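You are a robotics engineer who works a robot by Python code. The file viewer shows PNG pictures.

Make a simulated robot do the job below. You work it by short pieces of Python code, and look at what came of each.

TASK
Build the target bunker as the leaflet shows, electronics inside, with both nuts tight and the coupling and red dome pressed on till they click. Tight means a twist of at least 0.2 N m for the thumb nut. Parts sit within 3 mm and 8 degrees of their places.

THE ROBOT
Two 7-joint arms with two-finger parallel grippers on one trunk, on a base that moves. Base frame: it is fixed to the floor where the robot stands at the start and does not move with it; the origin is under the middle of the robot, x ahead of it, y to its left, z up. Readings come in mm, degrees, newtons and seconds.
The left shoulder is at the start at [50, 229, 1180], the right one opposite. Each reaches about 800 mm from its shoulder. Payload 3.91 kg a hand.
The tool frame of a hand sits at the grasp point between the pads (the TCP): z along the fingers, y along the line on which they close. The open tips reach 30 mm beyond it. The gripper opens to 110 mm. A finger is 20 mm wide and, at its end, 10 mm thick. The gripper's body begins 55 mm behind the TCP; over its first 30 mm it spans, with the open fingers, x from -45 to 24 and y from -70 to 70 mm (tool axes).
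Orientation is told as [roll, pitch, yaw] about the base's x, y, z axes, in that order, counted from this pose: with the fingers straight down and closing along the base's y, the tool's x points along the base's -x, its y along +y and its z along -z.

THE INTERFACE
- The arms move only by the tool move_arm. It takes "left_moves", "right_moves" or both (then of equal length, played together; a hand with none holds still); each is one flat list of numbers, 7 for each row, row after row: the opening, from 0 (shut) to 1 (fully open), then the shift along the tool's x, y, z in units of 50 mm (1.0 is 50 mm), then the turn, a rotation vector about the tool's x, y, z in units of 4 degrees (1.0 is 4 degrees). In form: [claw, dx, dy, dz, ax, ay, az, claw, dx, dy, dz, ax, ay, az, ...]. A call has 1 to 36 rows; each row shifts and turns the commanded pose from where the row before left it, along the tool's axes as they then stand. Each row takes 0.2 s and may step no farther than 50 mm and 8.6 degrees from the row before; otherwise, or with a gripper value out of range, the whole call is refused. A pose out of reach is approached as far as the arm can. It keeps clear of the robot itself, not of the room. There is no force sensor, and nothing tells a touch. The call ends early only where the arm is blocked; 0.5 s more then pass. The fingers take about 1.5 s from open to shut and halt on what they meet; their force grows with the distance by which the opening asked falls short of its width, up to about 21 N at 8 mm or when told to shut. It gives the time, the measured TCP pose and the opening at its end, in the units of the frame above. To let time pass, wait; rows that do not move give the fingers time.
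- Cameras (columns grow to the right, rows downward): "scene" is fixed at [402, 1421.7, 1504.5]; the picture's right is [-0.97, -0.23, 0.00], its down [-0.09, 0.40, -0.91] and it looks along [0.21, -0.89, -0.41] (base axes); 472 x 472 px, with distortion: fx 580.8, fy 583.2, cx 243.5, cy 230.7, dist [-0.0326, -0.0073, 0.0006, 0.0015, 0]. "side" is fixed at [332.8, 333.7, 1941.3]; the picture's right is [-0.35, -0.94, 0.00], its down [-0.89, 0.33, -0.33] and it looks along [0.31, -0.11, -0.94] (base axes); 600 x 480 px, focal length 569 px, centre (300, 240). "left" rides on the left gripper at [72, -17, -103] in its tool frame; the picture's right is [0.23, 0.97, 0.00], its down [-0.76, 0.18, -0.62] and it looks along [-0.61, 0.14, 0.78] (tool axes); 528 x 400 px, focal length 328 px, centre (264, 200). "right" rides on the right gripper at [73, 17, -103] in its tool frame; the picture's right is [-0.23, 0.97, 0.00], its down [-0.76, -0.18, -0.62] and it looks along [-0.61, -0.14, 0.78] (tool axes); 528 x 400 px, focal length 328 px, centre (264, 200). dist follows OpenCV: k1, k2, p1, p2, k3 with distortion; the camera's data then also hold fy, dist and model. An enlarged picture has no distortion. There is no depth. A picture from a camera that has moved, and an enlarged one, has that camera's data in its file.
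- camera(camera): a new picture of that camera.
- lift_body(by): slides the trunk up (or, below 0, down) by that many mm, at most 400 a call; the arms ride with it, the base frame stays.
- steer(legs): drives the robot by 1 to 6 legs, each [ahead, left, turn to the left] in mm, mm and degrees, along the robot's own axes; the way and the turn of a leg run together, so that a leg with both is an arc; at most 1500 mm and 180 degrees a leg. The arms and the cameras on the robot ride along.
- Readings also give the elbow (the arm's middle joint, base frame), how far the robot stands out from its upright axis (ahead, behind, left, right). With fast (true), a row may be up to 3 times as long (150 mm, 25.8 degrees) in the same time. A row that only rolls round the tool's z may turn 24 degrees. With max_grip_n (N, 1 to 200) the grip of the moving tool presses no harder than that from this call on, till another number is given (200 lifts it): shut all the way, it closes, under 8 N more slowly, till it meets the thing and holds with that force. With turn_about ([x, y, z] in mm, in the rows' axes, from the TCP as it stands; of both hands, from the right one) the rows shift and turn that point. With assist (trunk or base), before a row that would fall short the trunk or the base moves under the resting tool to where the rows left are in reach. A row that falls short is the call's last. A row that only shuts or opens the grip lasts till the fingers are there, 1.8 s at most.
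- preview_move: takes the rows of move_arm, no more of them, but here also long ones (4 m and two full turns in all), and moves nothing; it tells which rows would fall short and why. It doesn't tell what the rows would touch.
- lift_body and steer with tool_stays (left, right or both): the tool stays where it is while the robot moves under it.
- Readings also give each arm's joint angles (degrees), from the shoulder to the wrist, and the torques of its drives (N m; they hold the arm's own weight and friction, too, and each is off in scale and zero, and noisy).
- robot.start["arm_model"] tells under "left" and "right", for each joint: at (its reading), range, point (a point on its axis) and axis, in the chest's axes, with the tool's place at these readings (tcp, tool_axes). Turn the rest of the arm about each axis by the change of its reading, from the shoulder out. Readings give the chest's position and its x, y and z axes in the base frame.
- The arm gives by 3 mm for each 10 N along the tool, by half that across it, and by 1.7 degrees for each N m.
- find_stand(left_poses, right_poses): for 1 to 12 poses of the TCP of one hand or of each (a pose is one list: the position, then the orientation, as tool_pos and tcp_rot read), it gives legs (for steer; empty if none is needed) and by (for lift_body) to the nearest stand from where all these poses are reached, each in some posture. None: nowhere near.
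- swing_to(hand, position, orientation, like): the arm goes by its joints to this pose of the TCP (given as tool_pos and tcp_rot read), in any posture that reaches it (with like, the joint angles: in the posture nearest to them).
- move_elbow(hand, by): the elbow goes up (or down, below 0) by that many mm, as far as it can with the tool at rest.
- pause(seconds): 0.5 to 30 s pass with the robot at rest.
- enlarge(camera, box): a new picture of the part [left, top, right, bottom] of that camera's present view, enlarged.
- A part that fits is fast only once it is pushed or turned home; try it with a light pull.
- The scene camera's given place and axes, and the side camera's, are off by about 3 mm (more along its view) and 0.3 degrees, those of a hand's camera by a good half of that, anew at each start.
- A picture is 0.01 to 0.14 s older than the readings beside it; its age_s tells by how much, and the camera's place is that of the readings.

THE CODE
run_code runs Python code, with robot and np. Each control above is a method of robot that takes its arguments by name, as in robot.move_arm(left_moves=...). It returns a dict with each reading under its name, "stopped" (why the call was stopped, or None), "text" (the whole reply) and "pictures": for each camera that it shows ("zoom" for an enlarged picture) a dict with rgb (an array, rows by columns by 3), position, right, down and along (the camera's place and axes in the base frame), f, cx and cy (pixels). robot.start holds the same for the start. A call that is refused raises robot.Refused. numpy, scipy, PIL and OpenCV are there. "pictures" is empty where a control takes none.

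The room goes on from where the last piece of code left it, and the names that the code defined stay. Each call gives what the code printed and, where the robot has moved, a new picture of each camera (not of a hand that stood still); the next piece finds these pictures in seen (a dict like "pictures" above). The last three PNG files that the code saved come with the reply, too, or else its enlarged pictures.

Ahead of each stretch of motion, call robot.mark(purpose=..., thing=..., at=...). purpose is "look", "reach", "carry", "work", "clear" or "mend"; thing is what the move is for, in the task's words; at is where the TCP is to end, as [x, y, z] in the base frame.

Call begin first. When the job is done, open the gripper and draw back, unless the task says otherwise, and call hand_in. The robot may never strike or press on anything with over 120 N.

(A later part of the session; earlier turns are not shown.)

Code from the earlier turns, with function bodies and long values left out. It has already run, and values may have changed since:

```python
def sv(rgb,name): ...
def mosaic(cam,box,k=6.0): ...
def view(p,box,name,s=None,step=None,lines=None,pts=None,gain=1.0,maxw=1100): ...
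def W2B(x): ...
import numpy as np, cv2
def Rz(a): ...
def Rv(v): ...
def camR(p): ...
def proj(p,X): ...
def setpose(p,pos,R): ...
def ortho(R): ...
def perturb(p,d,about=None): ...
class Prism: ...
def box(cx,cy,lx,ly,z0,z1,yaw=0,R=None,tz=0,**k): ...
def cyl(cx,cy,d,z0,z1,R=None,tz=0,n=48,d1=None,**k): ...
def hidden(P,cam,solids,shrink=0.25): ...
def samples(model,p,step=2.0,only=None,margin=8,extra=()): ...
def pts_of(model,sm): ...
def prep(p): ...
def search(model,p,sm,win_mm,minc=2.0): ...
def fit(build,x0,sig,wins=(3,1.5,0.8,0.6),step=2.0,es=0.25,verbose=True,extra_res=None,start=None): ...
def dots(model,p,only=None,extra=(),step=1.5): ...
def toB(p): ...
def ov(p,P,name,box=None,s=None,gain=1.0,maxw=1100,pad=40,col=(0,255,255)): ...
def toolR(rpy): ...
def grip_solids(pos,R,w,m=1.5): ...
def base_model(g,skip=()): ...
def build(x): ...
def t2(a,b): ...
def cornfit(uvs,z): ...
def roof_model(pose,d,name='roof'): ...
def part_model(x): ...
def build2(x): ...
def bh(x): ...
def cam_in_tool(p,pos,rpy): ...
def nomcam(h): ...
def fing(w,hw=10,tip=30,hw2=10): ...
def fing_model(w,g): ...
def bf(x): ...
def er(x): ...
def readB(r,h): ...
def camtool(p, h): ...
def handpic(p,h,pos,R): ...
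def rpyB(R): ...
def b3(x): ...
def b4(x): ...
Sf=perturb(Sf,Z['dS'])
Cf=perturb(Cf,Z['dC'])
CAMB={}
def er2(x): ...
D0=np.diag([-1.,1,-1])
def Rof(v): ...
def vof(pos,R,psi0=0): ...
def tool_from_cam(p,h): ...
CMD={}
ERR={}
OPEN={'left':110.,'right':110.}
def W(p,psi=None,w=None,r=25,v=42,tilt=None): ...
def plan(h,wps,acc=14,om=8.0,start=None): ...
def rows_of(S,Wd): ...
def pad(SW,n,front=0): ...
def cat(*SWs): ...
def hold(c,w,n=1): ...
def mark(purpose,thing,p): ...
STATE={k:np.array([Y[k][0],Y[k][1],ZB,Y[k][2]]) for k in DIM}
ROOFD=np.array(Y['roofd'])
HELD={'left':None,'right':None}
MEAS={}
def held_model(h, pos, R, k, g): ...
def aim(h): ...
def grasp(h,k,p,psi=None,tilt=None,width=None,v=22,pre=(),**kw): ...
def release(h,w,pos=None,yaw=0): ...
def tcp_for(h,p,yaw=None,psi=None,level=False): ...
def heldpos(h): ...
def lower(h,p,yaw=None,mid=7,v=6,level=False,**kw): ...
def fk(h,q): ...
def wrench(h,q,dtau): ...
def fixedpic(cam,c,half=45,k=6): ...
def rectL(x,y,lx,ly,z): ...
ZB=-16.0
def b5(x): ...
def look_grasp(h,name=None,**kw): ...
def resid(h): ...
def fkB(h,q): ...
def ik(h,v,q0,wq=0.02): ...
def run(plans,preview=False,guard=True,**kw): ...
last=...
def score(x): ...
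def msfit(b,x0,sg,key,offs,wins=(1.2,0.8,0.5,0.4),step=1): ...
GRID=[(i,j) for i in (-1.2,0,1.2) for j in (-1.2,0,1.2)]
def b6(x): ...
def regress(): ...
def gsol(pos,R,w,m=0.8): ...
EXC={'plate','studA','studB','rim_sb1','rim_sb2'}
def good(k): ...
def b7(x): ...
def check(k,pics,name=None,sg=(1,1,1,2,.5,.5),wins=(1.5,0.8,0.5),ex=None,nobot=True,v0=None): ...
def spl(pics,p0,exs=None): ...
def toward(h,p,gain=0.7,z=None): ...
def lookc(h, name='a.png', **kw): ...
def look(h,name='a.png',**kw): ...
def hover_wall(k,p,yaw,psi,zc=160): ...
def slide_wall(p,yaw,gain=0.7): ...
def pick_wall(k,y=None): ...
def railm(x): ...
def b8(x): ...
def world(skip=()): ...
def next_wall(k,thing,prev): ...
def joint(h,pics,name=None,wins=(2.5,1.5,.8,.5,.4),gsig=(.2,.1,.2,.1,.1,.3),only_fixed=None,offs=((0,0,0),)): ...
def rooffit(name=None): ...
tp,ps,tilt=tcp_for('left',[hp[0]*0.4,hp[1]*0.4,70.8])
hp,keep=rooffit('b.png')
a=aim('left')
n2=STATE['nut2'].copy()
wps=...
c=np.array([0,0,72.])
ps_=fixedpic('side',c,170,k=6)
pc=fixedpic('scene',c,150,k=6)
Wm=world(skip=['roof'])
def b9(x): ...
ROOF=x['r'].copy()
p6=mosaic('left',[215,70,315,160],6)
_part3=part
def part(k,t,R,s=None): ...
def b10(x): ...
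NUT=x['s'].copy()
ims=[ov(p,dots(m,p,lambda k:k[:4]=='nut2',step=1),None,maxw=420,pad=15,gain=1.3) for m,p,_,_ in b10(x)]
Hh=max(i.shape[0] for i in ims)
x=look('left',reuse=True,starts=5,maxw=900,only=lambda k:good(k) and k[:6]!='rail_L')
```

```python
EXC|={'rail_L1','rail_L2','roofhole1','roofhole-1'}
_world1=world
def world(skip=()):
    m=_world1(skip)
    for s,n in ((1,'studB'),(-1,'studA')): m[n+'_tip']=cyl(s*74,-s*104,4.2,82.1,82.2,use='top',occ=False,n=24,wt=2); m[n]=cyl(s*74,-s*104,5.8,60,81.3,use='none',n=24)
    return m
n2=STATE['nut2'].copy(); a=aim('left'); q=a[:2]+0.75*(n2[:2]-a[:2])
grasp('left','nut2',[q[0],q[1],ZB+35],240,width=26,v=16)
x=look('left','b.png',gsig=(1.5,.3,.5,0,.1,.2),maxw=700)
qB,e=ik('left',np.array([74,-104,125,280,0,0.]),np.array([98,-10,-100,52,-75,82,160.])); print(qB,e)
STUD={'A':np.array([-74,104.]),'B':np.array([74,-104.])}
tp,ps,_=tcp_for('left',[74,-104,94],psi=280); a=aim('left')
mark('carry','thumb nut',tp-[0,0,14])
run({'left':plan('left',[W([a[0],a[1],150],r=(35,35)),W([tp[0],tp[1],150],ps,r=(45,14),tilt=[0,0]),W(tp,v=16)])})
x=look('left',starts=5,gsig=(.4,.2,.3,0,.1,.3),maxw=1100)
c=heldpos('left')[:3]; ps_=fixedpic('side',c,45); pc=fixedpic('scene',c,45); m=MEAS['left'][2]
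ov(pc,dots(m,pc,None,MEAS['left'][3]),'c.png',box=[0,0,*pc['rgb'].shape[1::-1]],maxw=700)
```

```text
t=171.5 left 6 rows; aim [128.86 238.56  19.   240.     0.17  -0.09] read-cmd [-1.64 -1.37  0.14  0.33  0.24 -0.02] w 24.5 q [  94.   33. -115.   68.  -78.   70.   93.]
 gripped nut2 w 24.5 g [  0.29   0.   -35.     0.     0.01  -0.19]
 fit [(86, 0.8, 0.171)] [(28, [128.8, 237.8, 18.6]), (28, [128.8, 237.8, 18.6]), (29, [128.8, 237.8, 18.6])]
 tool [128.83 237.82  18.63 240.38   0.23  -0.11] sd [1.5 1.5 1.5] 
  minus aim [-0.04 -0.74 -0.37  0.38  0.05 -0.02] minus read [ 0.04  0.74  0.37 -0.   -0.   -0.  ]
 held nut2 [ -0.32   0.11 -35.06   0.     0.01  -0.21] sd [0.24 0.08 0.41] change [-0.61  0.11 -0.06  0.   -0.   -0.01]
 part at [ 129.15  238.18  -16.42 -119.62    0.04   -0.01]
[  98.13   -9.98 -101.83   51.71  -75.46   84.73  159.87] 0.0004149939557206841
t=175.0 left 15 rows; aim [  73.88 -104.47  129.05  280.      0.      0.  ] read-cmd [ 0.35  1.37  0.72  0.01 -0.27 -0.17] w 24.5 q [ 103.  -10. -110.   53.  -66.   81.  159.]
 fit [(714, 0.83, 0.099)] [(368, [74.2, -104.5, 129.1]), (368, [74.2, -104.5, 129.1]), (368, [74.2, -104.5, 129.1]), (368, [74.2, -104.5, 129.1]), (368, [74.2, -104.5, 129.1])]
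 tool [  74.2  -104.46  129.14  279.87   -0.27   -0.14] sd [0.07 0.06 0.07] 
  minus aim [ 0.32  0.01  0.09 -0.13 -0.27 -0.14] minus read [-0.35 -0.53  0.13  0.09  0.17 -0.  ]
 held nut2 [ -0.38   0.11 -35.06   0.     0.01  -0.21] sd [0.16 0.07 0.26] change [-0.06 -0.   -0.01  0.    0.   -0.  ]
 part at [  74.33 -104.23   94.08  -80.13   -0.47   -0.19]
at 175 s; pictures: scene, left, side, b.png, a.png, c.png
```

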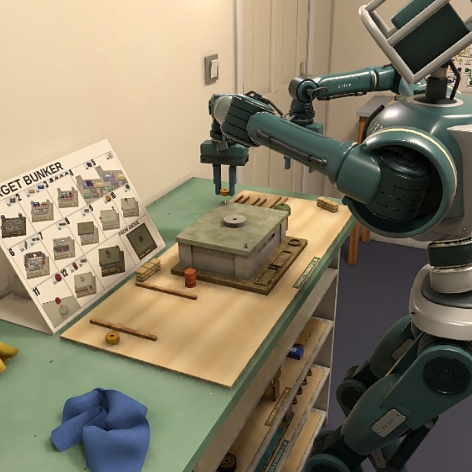

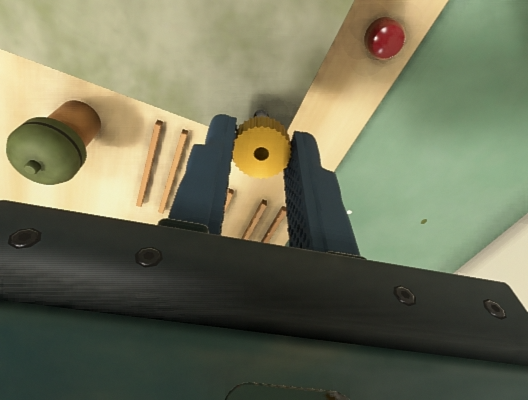

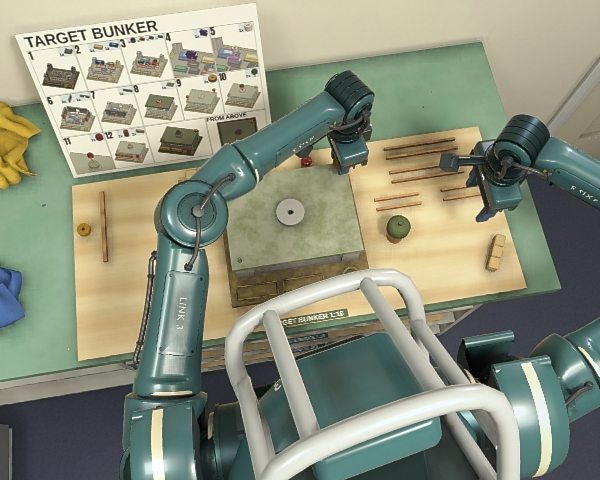

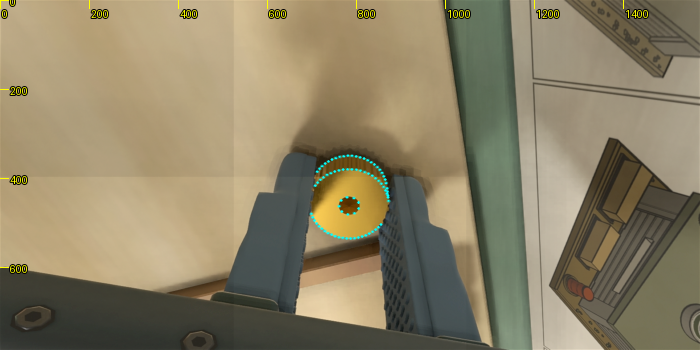

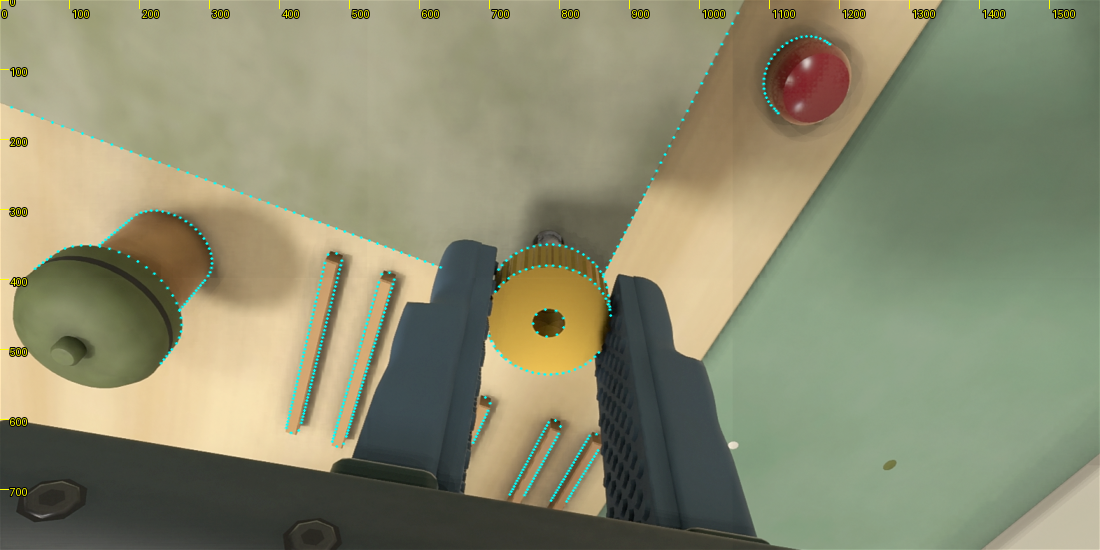

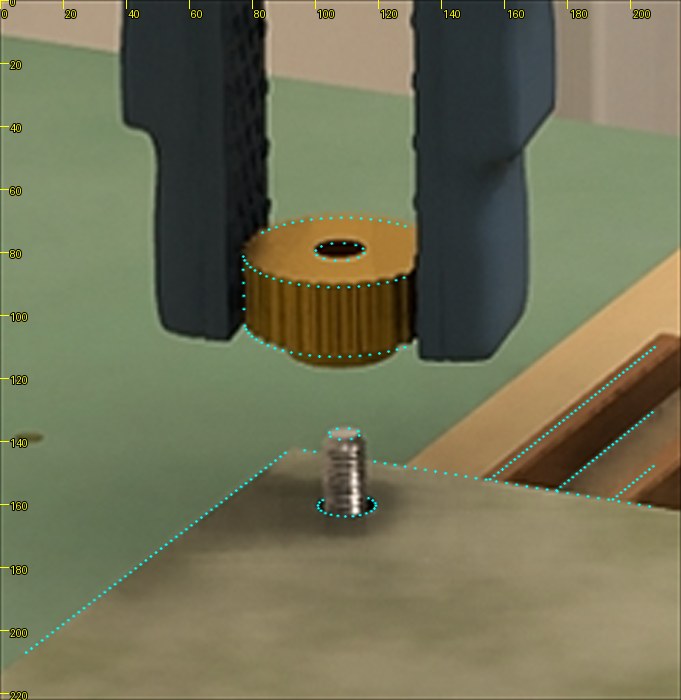

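```python
tq0=np.array(last['left_joint torques'])
q=toward('left',[74,-104,0],0.7,79.3); tp,ps,_=tcp_for('left',q)
run({'left':plan('left',[W(tp+[0,0,5],r=1,v=6),W(tp,v=2.5)],acc=4)})
x=lookc('left',gsig=(.3,.2,.5,0,.1,.3),maxw=800)
print(last['left_joint torques'],wrench('left',last['left_joint angles'],np.array(last['left_joint torques'])-tq0))
def sview(c,name,half=30,maxw=600):
    pc=fixedpic('scene',np.array(c,float),half); m=MEAS['left'][2]; ov(pc,dots(m,pc,None,MEAS['left'][3]),name,box=[0,0,*pc['rgb'].shape[1::-1]],maxw=maxw,gain=1.3); return pc
pc=sview([74,-104,86],'b.png')
```

```text
t=176.4 left 5 rows; aim [  73.97 -104.29  114.36  279.87   -0.27   -0.14] read-cmd [-0.07  0.37  0.1   0.01 -0.27 -0.17] w 24.5 q [ 102.  -11. -110.   53.  -67.   79.  159.]
 fit [(656, 0.83, 0.105)] [(330, [74.4, -104.5, 114.0]), (330, [74.4, -104.5, 114.0]), (330, [74.4, -104.5, 114.0]), (330, [74.4, -104.5, 114.0]), (330, [74.4, -104.5, 114.0])]
 tool [  74.43 -104.46  114.02  279.82   -0.27   -0.12] sd [0.07 0.06 0.07] 
  minus aim [ 0.47 -0.17  0.42 -0.04 -0.    0.03] minus read [ 0.06 -0.52  0.    0.07  0.2   0.06]
 held nut2 [ -0.34   0.13 -35.08   0.     0.01  -0.2 ] sd [0.19 0.07 0.33] change [ 0.03  0.02 -0.01  0.    0.    0.01]
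 part at [  74.57 -104.27   78.94  -80.18   -0.47   -0.16]
  give [ 0.47 -0.17 -0.34] turn [-0.04 -0.    0.03] -> about -1 N
[12.2, 1.85, 5.05, -3.51, -0.12, -0.03, -0.04] [ 1.71 -2.37 -0.73  0.47  0.2   0.02]
at 176 s; pictures: scene, left, side, a.png, b.png
```

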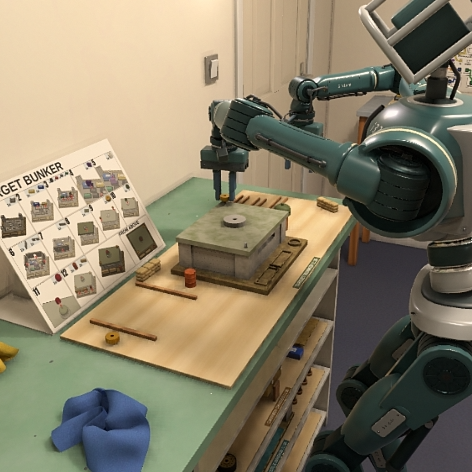

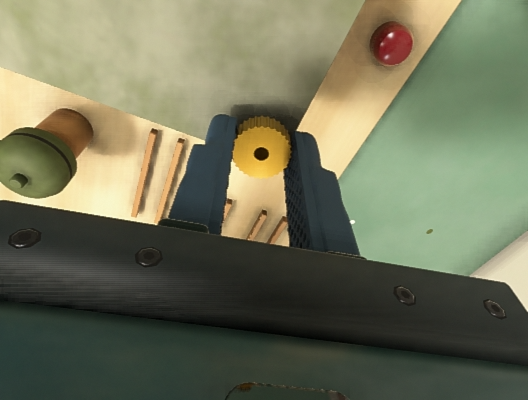

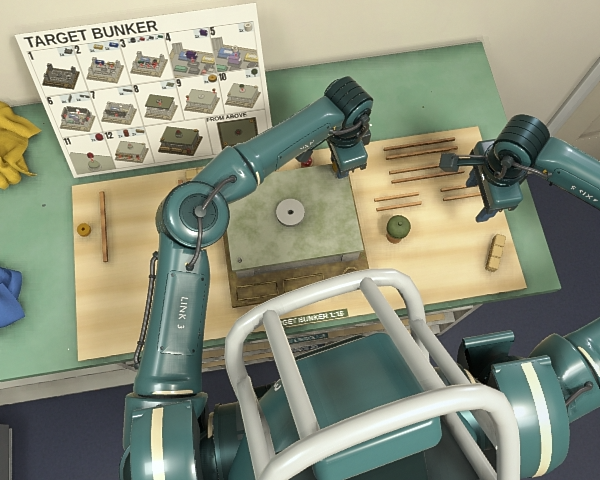

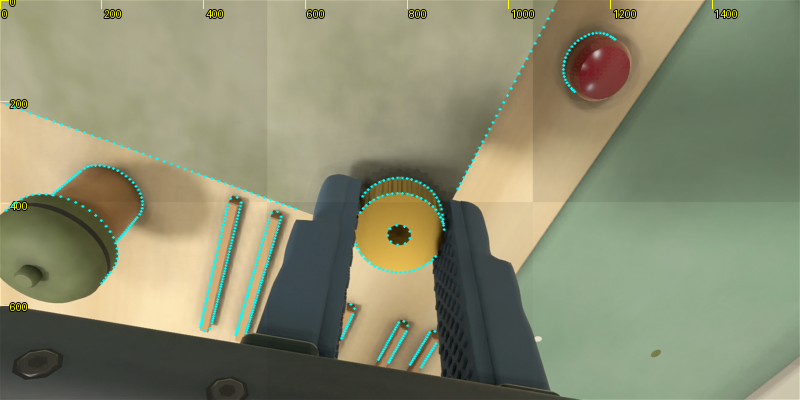

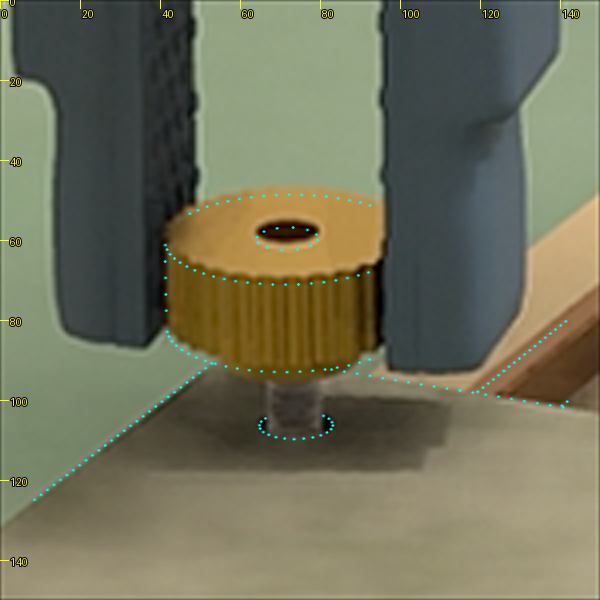

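```python
def nutfit(name='b.png',st='B',ga=(.3,.2,.5,0,.1,.3),hand=None):
    keep=ERR['left'].copy(); x=lookc('left',hand,gsig=ga,starts=2,maxw=800)
    c=np.array([*STUD[st],86.]); pc=fixedpic('scene',c,30); pics=[pc]
    x=joint('left',pics,name,gsig=ga,wins=(1.5,.8,.5,.4),offs=[(0,0,0),(0,0,.8)]); hp=heldpos('left'); print('give',ERR['left']-keep,'tq',last['left_joint torques'],'w',last['left_grip_width']); d=ERR['left']-keep; ERR['left']=keep; return hp,d
ERR['left'][2]+=0.4
a=aim('left')
run({'left':plan('left',[W(a[:3]+[-0.25,0.1,-3.2],v=2)],acc=4)})
hp,d=nutfit()
print(wrench('left',last['left_joint angles'],np.array(last['left_joint torques'])-tq0))
```

```text
t=177.3 left 3 rows; aim [  73.72 -104.19  111.56  279.87   -0.27   -0.14] read-cmd [-0.7   0.1   1.    0.01 -0.27 -0.17] w 24.5 q [ 102.  -11. -110.   53.  -67.   79.  159.]
 fit [(640, 0.83, 0.109)] [(319, [74.2, -104.6, 111.2]), (318, [74.2, -104.6, 111.2])]
 tool [  74.17 -104.6   111.19  279.83   -0.24   -0.11] sd [0.07 0.06 0.07] 
  minus aim [ 0.45 -0.41 -0.11 -0.04  0.03  0.04] minus read [-0.05 -0.55  0.02  0.03  0.2   0.05]
 held nut2 [ -0.35   0.09 -35.19   0.     0.01  -0.22] sd [0.19 0.07 0.33] change [-0.01 -0.03 -0.12  0.    0.   -0.02]
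 part at [  74.27 -104.39   76.    -80.17   -0.46   -0.15]
  give [ 0.45 -0.41 -0.37] turn [-0.04  0.03  0.04] -> about -1 N
 joint [(640, 0.79, 0.095), (77, 0.96, 0.068)] tool [  74.23 -104.56  111.28  279.83   -0.22   -0.08] sd [0.06 0.06 0.06 0.01 0.03 0.03] g [ -1.     0.02 -33.91   0.     0.01  -0.3 ]
 part at [  74.13 -103.71   77.37  -80.17   -0.52   -0.14]
give [ 0.51 -0.37 -0.28 -0.04  0.05  0.07] tq [12.89, 1.8, 4.88, -3.65, -0.26, 0.02, -0.03] w 24.5
[ 1.79 -2.59  0.21  0.76  0.02  0.06]
at 177 s; pictures: scene, side, b.png
```

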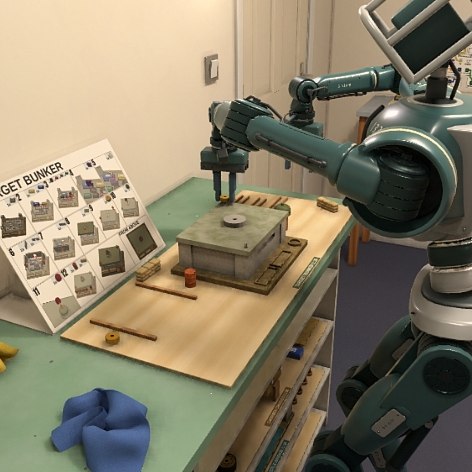

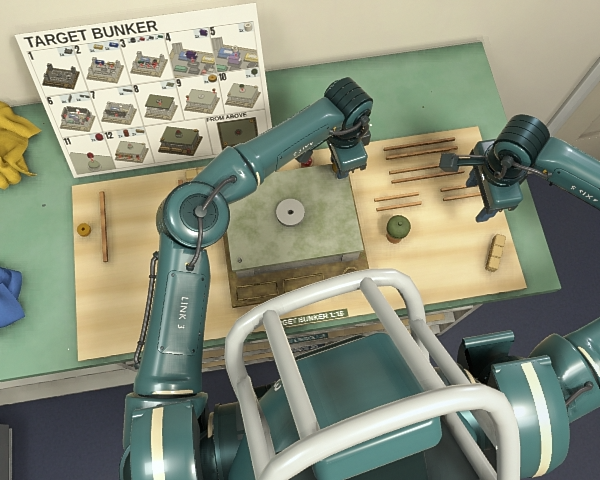

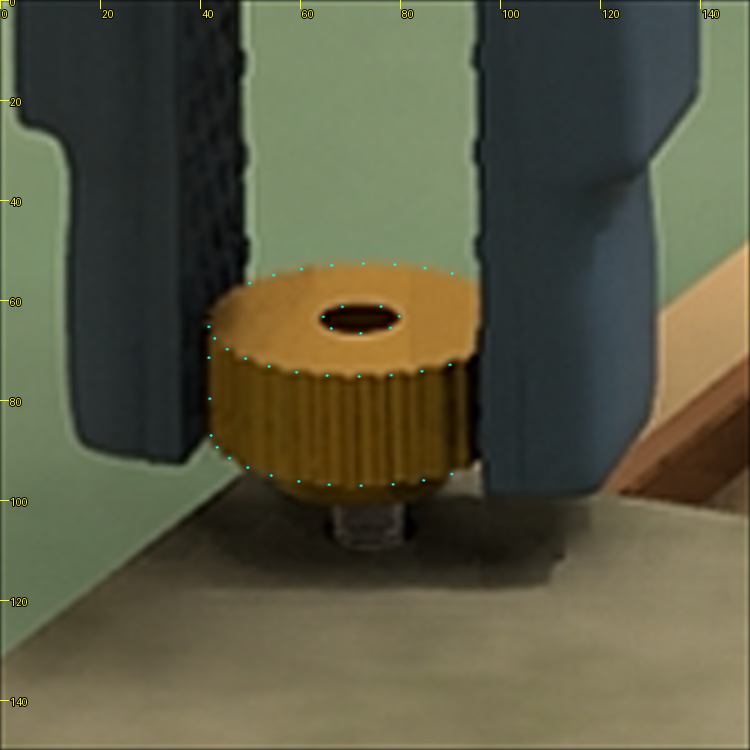

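```python
a=aim('left')
run({'left':plan('left',[W(a[:3]+[0,-0.1,-3.5],v=2)],acc=4)})
hp,d=nutfit()
print(wrench('left',last['left_joint angles'],np.array(last['left_joint torques'])-tq0))
```

```text
t=177.9 left 3 rows; aim [  73.72 -104.29  108.06  279.87   -0.27   -0.14] read-cmd [-0.7   0.2   4.5   0.01 -0.27 -0.17] w 24.5 q [ 102.  -11. -110.   53.  -67.   79.  159.]
 fit [(641, 0.78, 0.098)] [(326, [74.1, -104.6, 111.2]), (326, [74.1, -104.6, 111.2])]
 tool [  74.15 -104.58  111.19  279.84   -0.27   -0.15] sd [0.07 0.06 0.07] 
  minus aim [ 0.43 -0.29 -0.11 -0.02  0.   -0.01] minus read [-0.06 -0.56 -0.01  0.04  0.18  0.03]
 held nut2 [ -1.    -0.06 -34.01   0.     0.02  -0.29] sd [0.19 0.07 0.33] change [-0.01 -0.08 -0.1   0.    0.01  0.01]
 part at [  74.01 -103.76   77.18  -80.16   -0.55   -0.22]
  give [ 0.43 -0.29  3.12] turn [-0.02  0.   -0.01] -> about 10 N
 joint [(639, 0.82, 0.106), (77, 0.96, 0.093)] tool [  74.14 -104.63  111.15  279.84   -0.24   -0.16] sd [0.06 0.06 0.06 0.01 0.03 0.03] g [ -0.73  -0.   -34.7    0.     0.01  -0.01]
 part at [  74.11 -104.06   76.44  -80.16   -0.26   -0.17]
give [ 0.42 -0.33  3.08 -0.02  0.02 -0.01] tq [9.92, 1.73, 3.44, -2.29, -0.32, -0.14, 0.01] w 24.5
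[-3.53  1.75 -6.52 -0.2  -1.12  0.1 ]
at 178 s; pictures: scene, side, b.png
```

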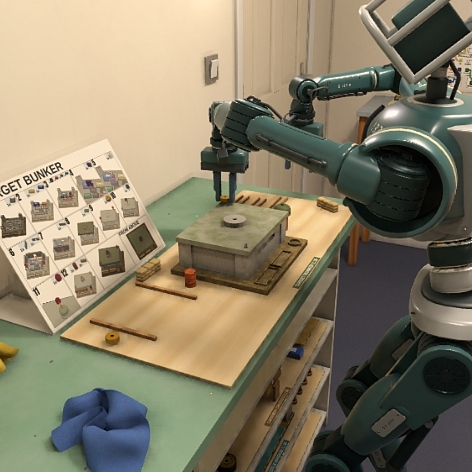

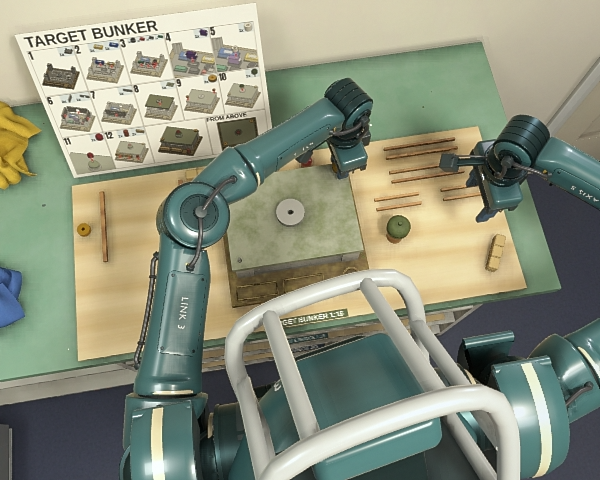

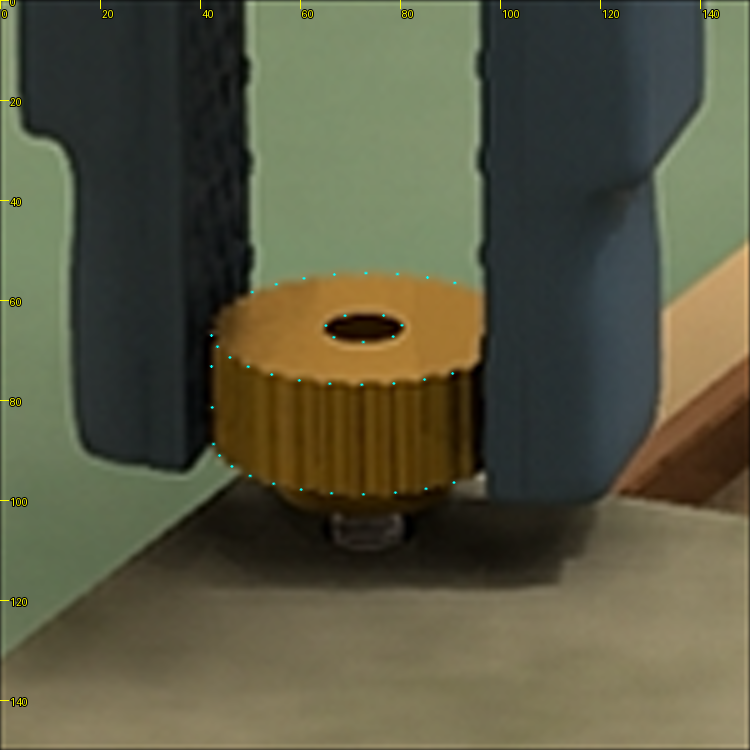

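```python
def roll_steps(dpsi,mx=23.5):
    n=3
    while True:
        t=np.minimum(1,np.minimum(np.arange(n)+1,n-np.arange(n))/2.6); s=t*abs(dpsi)/t.sum()
        if s.max()<=mx: return s*np.sign(dpsi)
        n+=1
def roll(h,dpsi,about=None,mx=23.5,pre=(),post=()):
    global last
    rows=[]; w=OPEN[h]
    for q in pre: w=q; rows+=[w/110,0,0,0,0,0,0]
    for s in roll_steps(dpsi,mx): rows+=[w/110,0,0,0,0,0,float(-s/4)]
    for q in post: w=q; rows+=[w/110,0,0,0,0,0,0]
    kw={} if about is None else dict(turn_about=[float(v) for v in about])
    r=robot.move_arm(**{h+'_moves':[float(v) for v in rows]},**kw); last=r; OPEN[h]=w
    c=CMD[h].copy(); d=np.zeros(3) if about is None else np.asarray(about,float); ctr=c[:3]+Rof(c)@d; c[3]+=dpsi; c[:3]=ctr-Rof(c)@d; CMD[h]=c
    v=vof(*readB(r,h),c[3]); print('t=%.1f'%r['time'],'psi',round(c[3],1),'read-cmd',v-c,'w',r[h+'_grip_width'],'q7',r[h+'_joint angles'][6],'tq7',r[h+'_joint torques'][6])
    if r['stopped'] or 'out of reach' in r['text'] or 'blocked' in r['text']: print(r['text']); raise RuntimeError('stopped')
    return r
HELD['left']=('nut2',np.array([-0.55,0.05,-34.9,0,0,-0.1]))
mark('work','thumb nut',[74,-104,107])
ABOUT=[0.55,0.05,35]
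try: roll('left',-322,ABOUT,post=[0])
except robot.Refused as e:
    print('refused',e); ABOUT=None; roll('left',-322,None,post=[0])
hp,d=nutfit(hand='a.png')
```

```text
t=181.5 psi -42.2 read-cmd [ 0.46 -0.26  3.2   0.51  0.   -0.21] w 24.5 q7 -160.7 tq7 -0.05
 fit [(830, 0.96, 0.077)] [(517, [74.5, -104.5, 110.1]), (517, [74.5, -104.5, 110.1])]
 tool [  74.48 -104.49  110.06  -41.74   -0.02   -0.1 ] sd [0.1  0.05 0.08] 
  minus aim [ 0.43 -0.34  0.06  0.39  0.25  0.04] minus read [-0.97 -0.12 -0.35  0.06  0.15  0.11]
 held nut2 [ -0.54   0.06 -34.85   0.     0.    -0.09] sd [0.19 0.08 0.33] change [0.01 0.01 0.05 0.   0.   0.01]
 part at [  74.17 -104.1    75.21  -41.74   -0.08   -0.17]
  give [ 0.43 -0.34  1.99] turn [0.39 0.25 0.04] -> about 7 N
 joint [(830, 0.95, 0.077), (73, 0.93, 0.085)] tool [  74.49 -104.49  110.08  -41.73   -0.     -0.08] sd [0.09 0.05 0.08 0.01 0.03 0.04] g [ -0.68   0.04 -34.55   0.     0.01  -0.06]
 part at [  74.06 -104.01   75.53  -41.73   -0.03   -0.13]
give [ 0.45 -0.34  2.02  0.4   0.27  0.06] tq [10.43, 0.06, 4.77, 0.48, 0.3, 0.07, -0.05] w 24.5
at 181 s; pictures: scene, left, side, a.png, b.png
```

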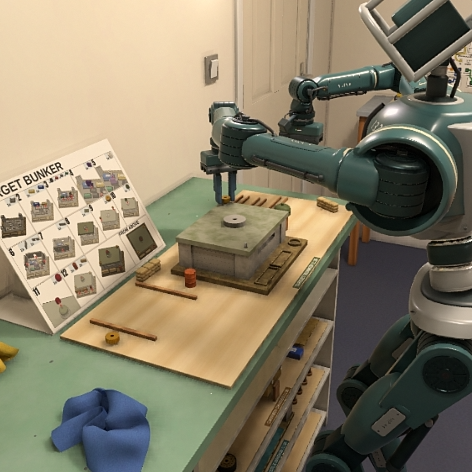

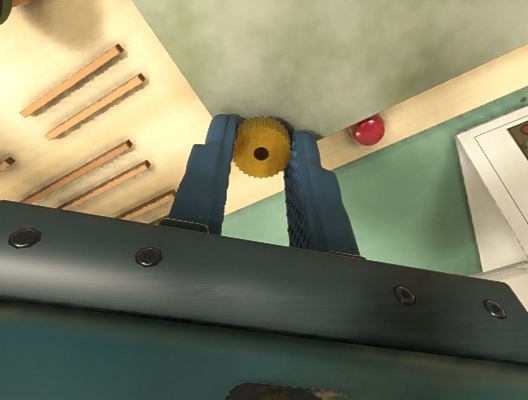

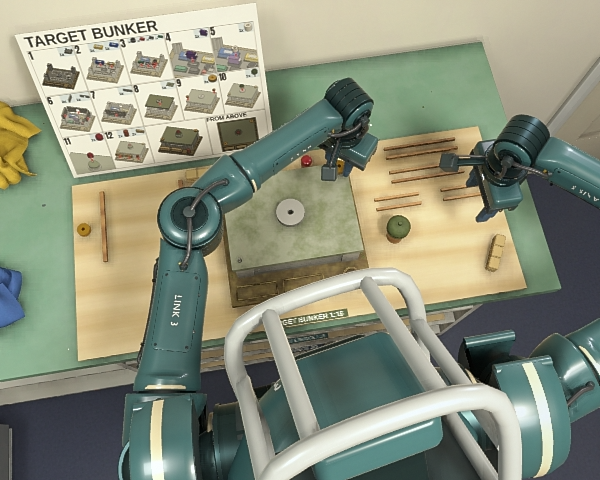

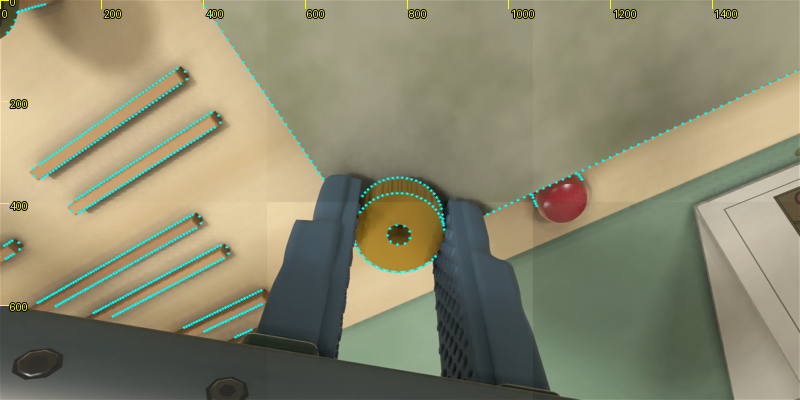

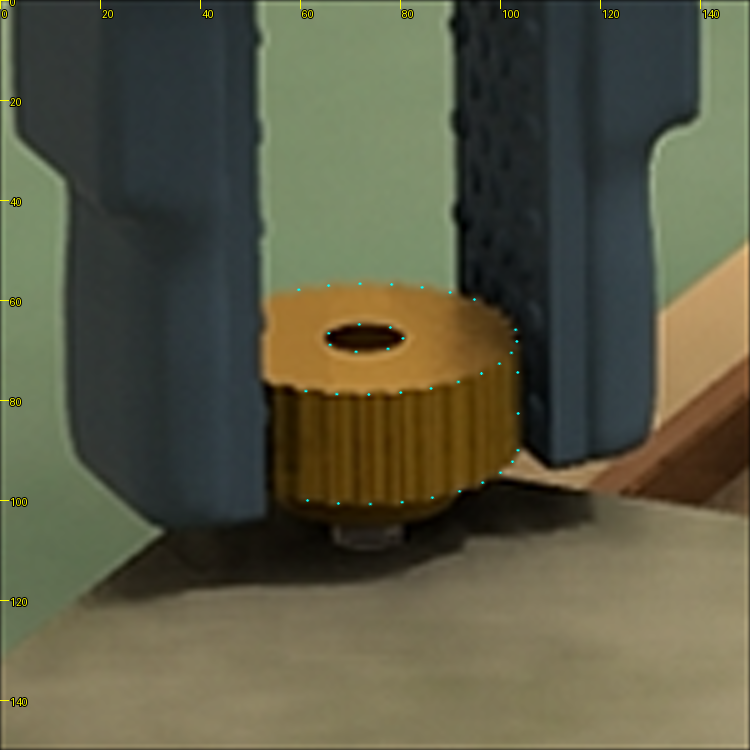

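```python
def stroke(h,back,fwd,about,wopen=35.,mx=23.5):
    roll(h,back,about,pre=[wopen],post=[0.])
    return roll(h,-fwd,about,mx=mx,post=[0.])
def nutz(st,name=None,z0=74.):
    c=np.array([*STUD[st],86.]); pc=fixedpic('scene',c,30); v=aim('left'); ex=gsol(v[:3],Rof(v),last['left_grip_width'],1.5)
    def b(x): return [(part('nut1',np.array([x['p'][0],STUD[st][1],x['p'][1]]),np.eye(3)),pc,None,ex)]
    x=msfit(b,dict(p=np.array([STUD[st][0],z0])),dict(p=[.5,2]),'p',[(0,-1),(0,0),(0,1)],step=.7); print(' nut x,z',x['p'],x['_info'])
    if name: ov(pc,dots(b(x)[0][0],pc,None,ex),name,box=[0,0,*pc['rgb'].shape[1::-1]],maxw=600,gain=1.3)
    return x['p'][1]
z=nutz('B',None,75.4)
for i in range(3):
    stroke('left',322,322,ABOUT); z=nutz('B','b.png',z-0.9)
    if z<73.2 or abs(last['left_joint torques'][6])>0.2: break
```

```text
nut x,z [74.06 75.53] [(103, 0.95, 0.049)]
t=186.0 psi 279.8 read-cmd [-1.46  0.46  0.    0.21 -0.06 -0.23] w 24.6 q7 159.3 tq7 -0.03
t=190.2 psi -42.2 read-cmd [ 0.12  1.5  -0.6  -0.09 -0.09  0.15] w 24.5 q7 -161.1 tq7 -0.01
 nut x,z [74.06 74.66] [(103, 0.9, 0.049)]
t=195.6 psi 279.8 read-cmd [-1.19  0.11  1.4   0.21  0.16 -0.29] w 24.5 q7 159.5 tq7 -0.01
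t=199.1 psi -42.2 read-cmd [-0.19 -0.59  0.5  -0.19 -0.21 -0.28] w 24.5 q7 -160.8 tq7 -0.06
 nut x,z [74.02 73.77] [(103, 0.97, 0.039)]
t=203.6 psi 279.8 read-cmd [-0.41  0.26  0.3   0.21 -0.04 -0.33] w 24.6 q7 159.4 tq7 -0.08
t=207.6 psi -42.2 read-cmd [-1.7  -0.17 -0.4  -0.19  0.13  0.09] w 24.5 q7 -161.3 tq7 0.0
 nut x,z [74.03 72.88] [(103, 0.97, 0.04)]
at 208 s; pictures: scene, left, side, b.png
```

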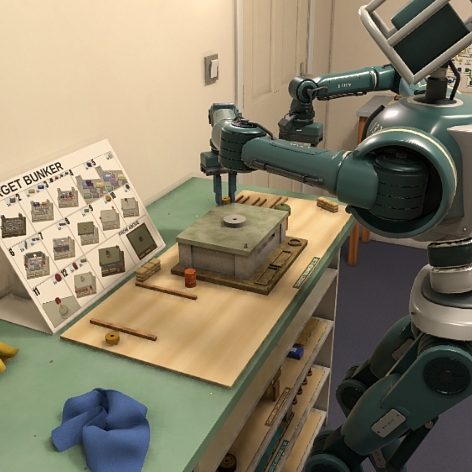

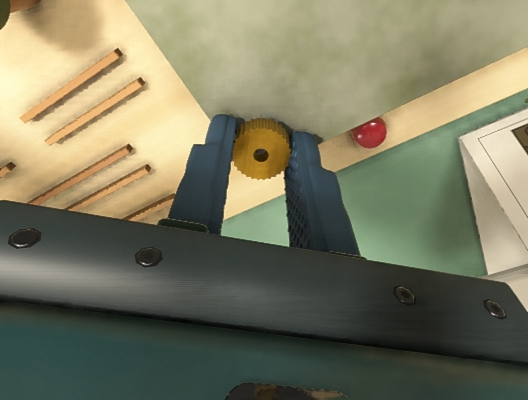

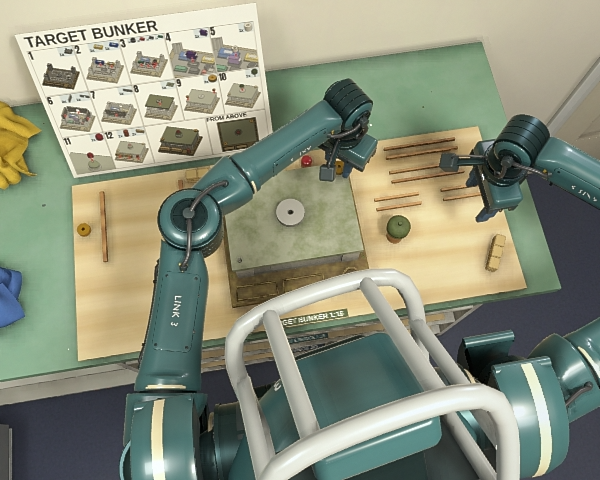

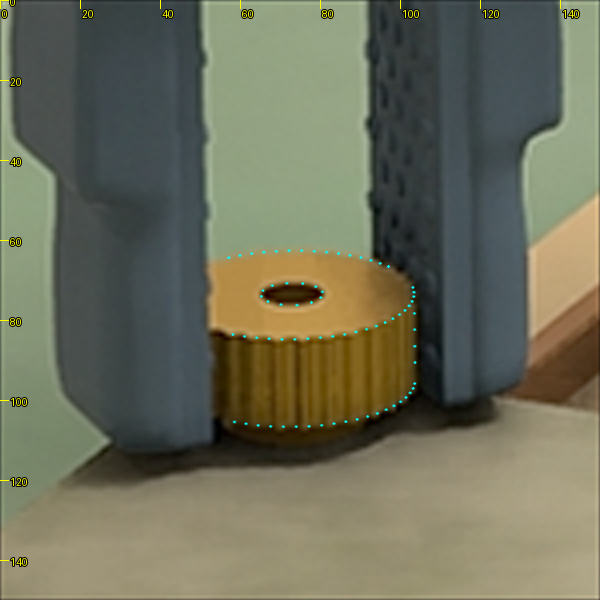

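```python
def knurl(name=None,gz=-34.5):
    p=mosaic('left',[215,105,310,200],6); prep(p); p=handpic(p,'left',np.zeros(3),D0)
    def b(x): return [(part('nut1',np.array([x['p'][0],x['p'][1],gz]),np.eye(3)),p,lambda k:'bore' in k,())]
    x=msfit(b,dict(p=np.array([-0.5,0.])),dict(p=1.5),'p',GRID,step=.5); c=x['p']
    an=np.radians(np.r_[np.arange(-48,48,.25),np.arange(132,228,.25)]); val=0
    for rr in (12.45,12.6,12.75):
        uv=(proj(p,np.c_[c[0]+rr*np.cos(an),c[1]+rr*np.sin(an),np.full(len(an),gz+NUT[1])])-.5).astype(np.float32)
        val=val+cv2.remap(p['_g'],uv[:,:1],uv[:,1:],cv2.INTER_LINEAR)[:,0]
    s=val[:,0]-val[:,2]; out=[]
    for sl in (slice(0,384),slice(384,768)):
        z=((s[sl]-s[sl].mean())*np.exp(30j*an[sl])).mean(); out.append((round(float(np.degrees(np.angle(z))/30),2),round(float(abs(z)),1)))
    if name: view(p,None,name,maxw=500)
    print(' knurl phase',out,'centre',c); return out
roll('left',322,ABOUT,pre=[35.],post=[0.]); knurl()
roll('left',-150,ABOUT,post=[0.]); knurl('a.png'); z=nutz('B',None,72.5)
for i in range(4):
    if abs(last['left_joint torques'][6])>0.17: break
    roll('left',-40,ABOUT,mx=12,post=[0.]); knurl('a.png'); z=nutz('B','b.png',72.3)
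```

```text
t=212.4 psi 279.8 read-cmd [-0.64 -0.09  1.3   0.11  0.02 -0.11] w 24.5 q7 159.5 tq7 -0.07
 knurl phase [(-3.19, 58.3), (-3.17, 41.0)] centre [-1.14 -0.16]
t=215.2 psi 129.8 read-cmd [-0.11  1.18  1.2   0.21  0.06  0.03] w 24.6 q7 10.9 tq7 -0.05
 knurl phase [(-2.78, 89.9), (2.85, 9.4)] centre [-1.19 -0.17]
 nut x,z [74.05 72.46] [(109, 0.86, 0.048)]
t=216.7 psi 89.8 read-cmd [-0.28  1.12  0.71  0.51  0.    0.02] w 24.6 q7 -28.7 tq7 -0.18
 knurl phase [(-4.75, 65.1), (0.76, 8.5)] centre [-0.93 -0.12]
 nut x,z [74.01 72.44] [(100, 0.97, 0.042)]
at 217 s; pictures: scene, left, side, a.png, b.png
```

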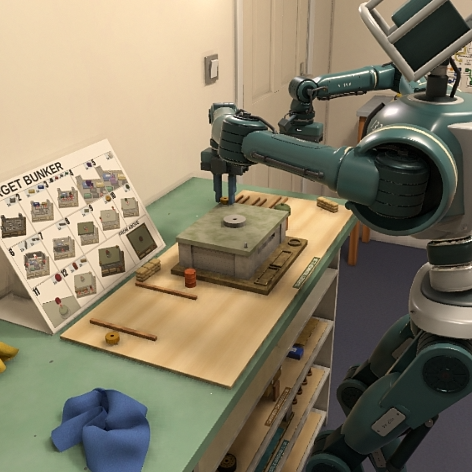

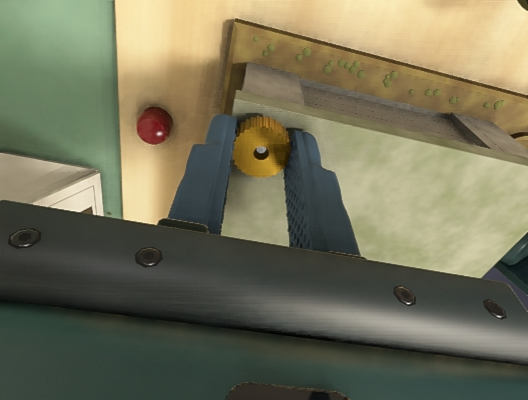

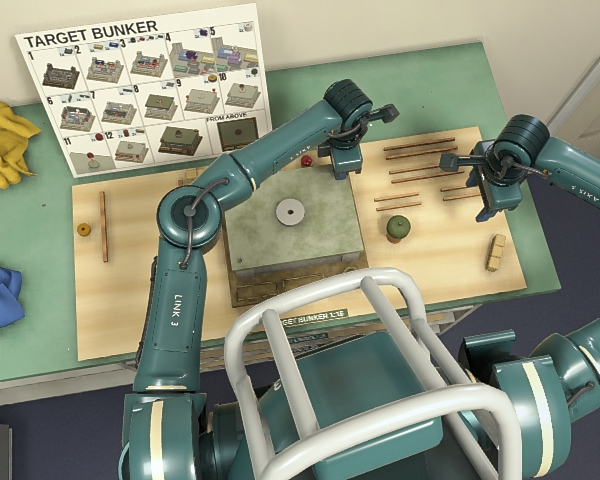

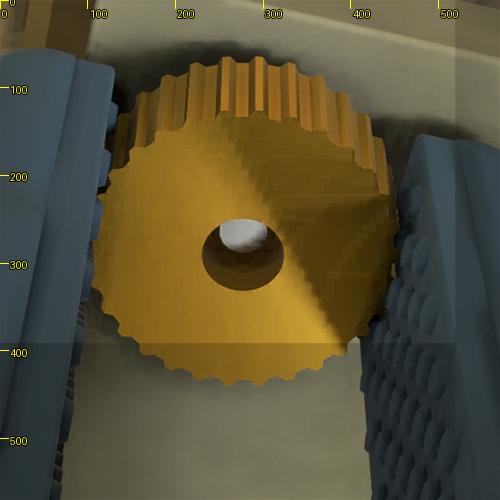

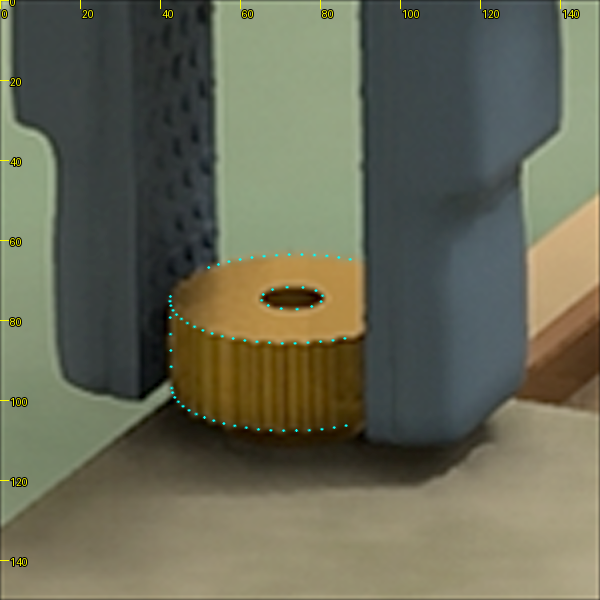

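```python
def nudge(h,d,about,n=2):
    global last
    rows=[]
    for i in range(n): rows+=[0,0,0,0,0,0,float(-d/n/4)]
    r=robot.move_arm(**{h+'_moves':[float(v) for v in rows]},turn_about=[float(v) for v in about]); last=r
    c=CMD[h].copy(); ab=np.asarray(about,float); ctr=c[:3]+Rof(c)@ab; c[3]+=d; c[:3]=ctr-Rof(c)@ab; CMD[h]=c
    v=vof(*readB(r,h),c[3]); print('t=%.1f'%r['time'],'psi',round(c[3],1),'read-cmd',v-c,'w',r[h+'_grip_width'],'q7',r[h+'_joint angles'][6],'tq',r[h+'_joint torques'])
for d in (-5,-5):
    nudge('left',d,ABOUT); knurl('a.png')
```

```text
t=217.5 psi 84.8 read-cmd [-0.23  1.15  0.71  0.51  0.01  0.13] w 24.4 q7 -33.6 tq [12.19, 0.61, 5.74, -1.29, -0.2, 0.02, -0.21]
 knurl phase [(-1.55, 62.9), (4.13, 9.9)] centre [-0.96 -0.12]
t=218.2 psi 79.8 read-cmd [-0.3   1.25  0.71  0.41 -0.01 -0.05] w 24.4 q7 -38.8 tq [12.2, 0.56, 5.75, -1.39, -0.21, 0.0, -0.17]
 knurl phase [(1.81, 57.9), (-4.54, 12.1)] centre [-1.01 -0.12]
at 218 s; pictures: scene, left, side, a.png
```

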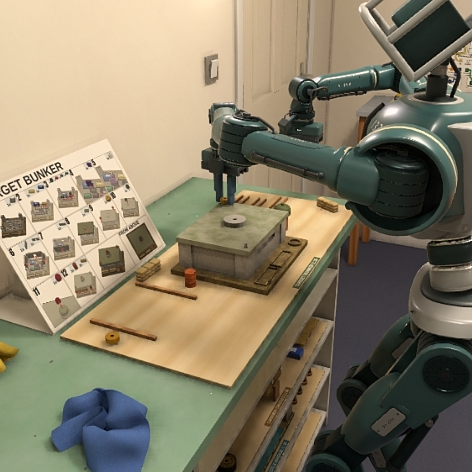

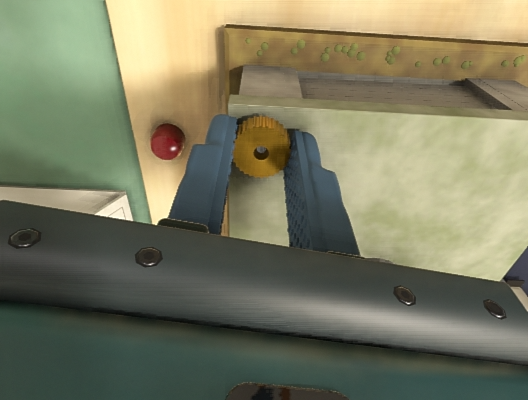

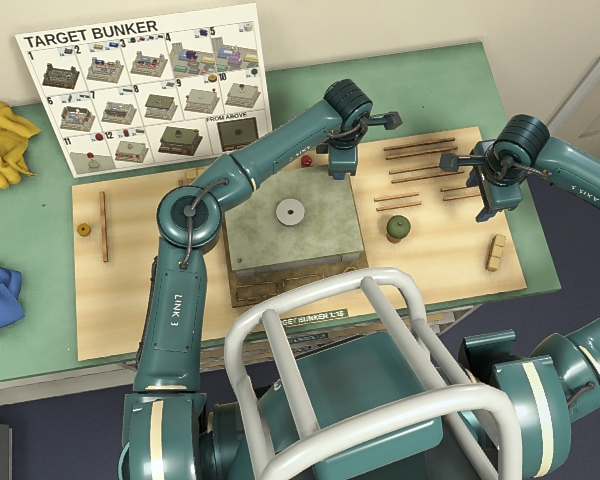

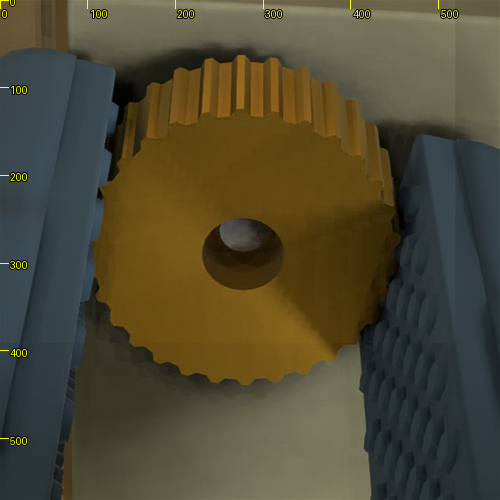

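```python
import inspect
from PIL import Image
k0=knurl('k.png')
for c in ('side','scene'):
    p=robot.camera(camera=c)['pictures'][c]; Image.fromarray(p['rgb']).save(c+'.png')
print(last['left_joint angles'],last['left_joint torques'],last['left_grip_width'])
print(STATE, STUD, NUT)
```

```text
knurl phase [(1.8, 55.3), (-4.54, 12.4)] centre [-1.01 -0.12]
[94.5, -9.1, -98.8, 53.0, -80.6, 85.0, -38.8] [12.2, 0.56, 5.75, -1.39, -0.21, 0.0, -0.17] 24.4
{'blue': array([40.9, 47.8,  0. ,  0.1]), 'yel': array([ 42.2, -48.6,   0. ,  -0.2]), 'green': array([-41.8,  56.3,   0. ,   0. ]), 'black': array([-41.9,  -6.1,   0. ,   0.2]), 'red': array([-42.05, -60.  ,   0.  ,   0.2 ]), 'servo': array([-0.07,  9.9 ,  0.1 ,  0.  ]), 'wRear': array([73.96, -0.12,  0.  , -0.13]), 'wFront': array([-74.37,   0.01,   0.  ,  -0.03]), 'wS1': array([  -0.19, -103.96,    0.  ,   90.  ]), 'wS2': array([  0.22, 104.  ,   0.  ,  89.96]), 'sbL': array([142.46, 157.26, -16.  ,  -3.71]), 'sbR': array([-114.78, -383.71,  -16.  ,   60.97]), 'spk': array([ -1.52, -61.62,   0.  ,  -0.04]), 'bar': array([ 32.8, 161.5, -16. ,   0. ]), 'coupl': array([-0.07, -0.12, 36.2 ,  0.  ]), 'dome': array([141.98, -54.12, -16.  ,   0.  ]), 'nut1': array([ 64.13, 405.51, -16.  ,   0.  ]), 'nut2': array([129.01, 238.27, -16.  ,   0.  ]), 'turret': array([ -45. , -200.1,   26.8,    0. ])} {'A': array([-74., 104.]), 'B': array([  74., -104.])} [25.65 13.8   4.01  6.5 ]
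at 218 s; pictures: k.png, side.png, scene.png
```

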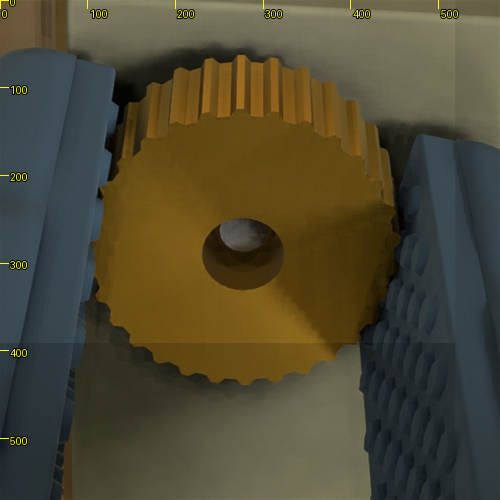

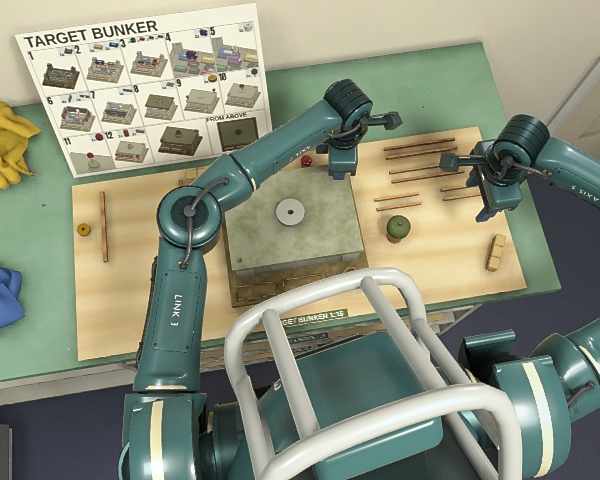

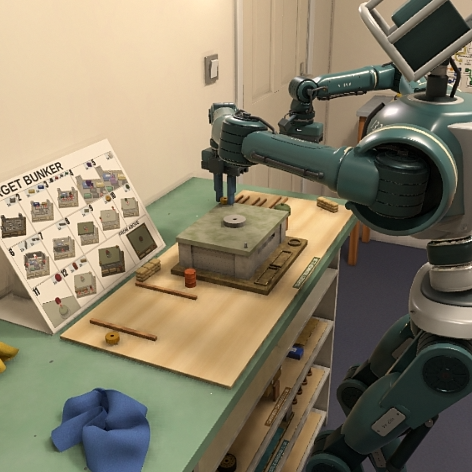

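```python
mark('work','thumb nut',aim('left')[:3])
ABOUT=[0.9,-0.05,35]
roll('left',-48,ABOUT,mx=12)
print(last['left_joint torques'])
k1=knurl('k.png')
```

```text
t=219.7 psi 31.8 read-cmd [-1.2  -0.66  0.8   0.41  0.1   0.19] w 24.6 q7 -86.9 tq7 -0.16
[12.55, 0.17, 5.39, -0.11, 0.2, -0.1, -0.16]
 knurl phase [(1.21, 58.8), (4.23, 3.0)] centre [-1.19 -0.16]
at 220 s; pictures: scene, left, side, k.png
```

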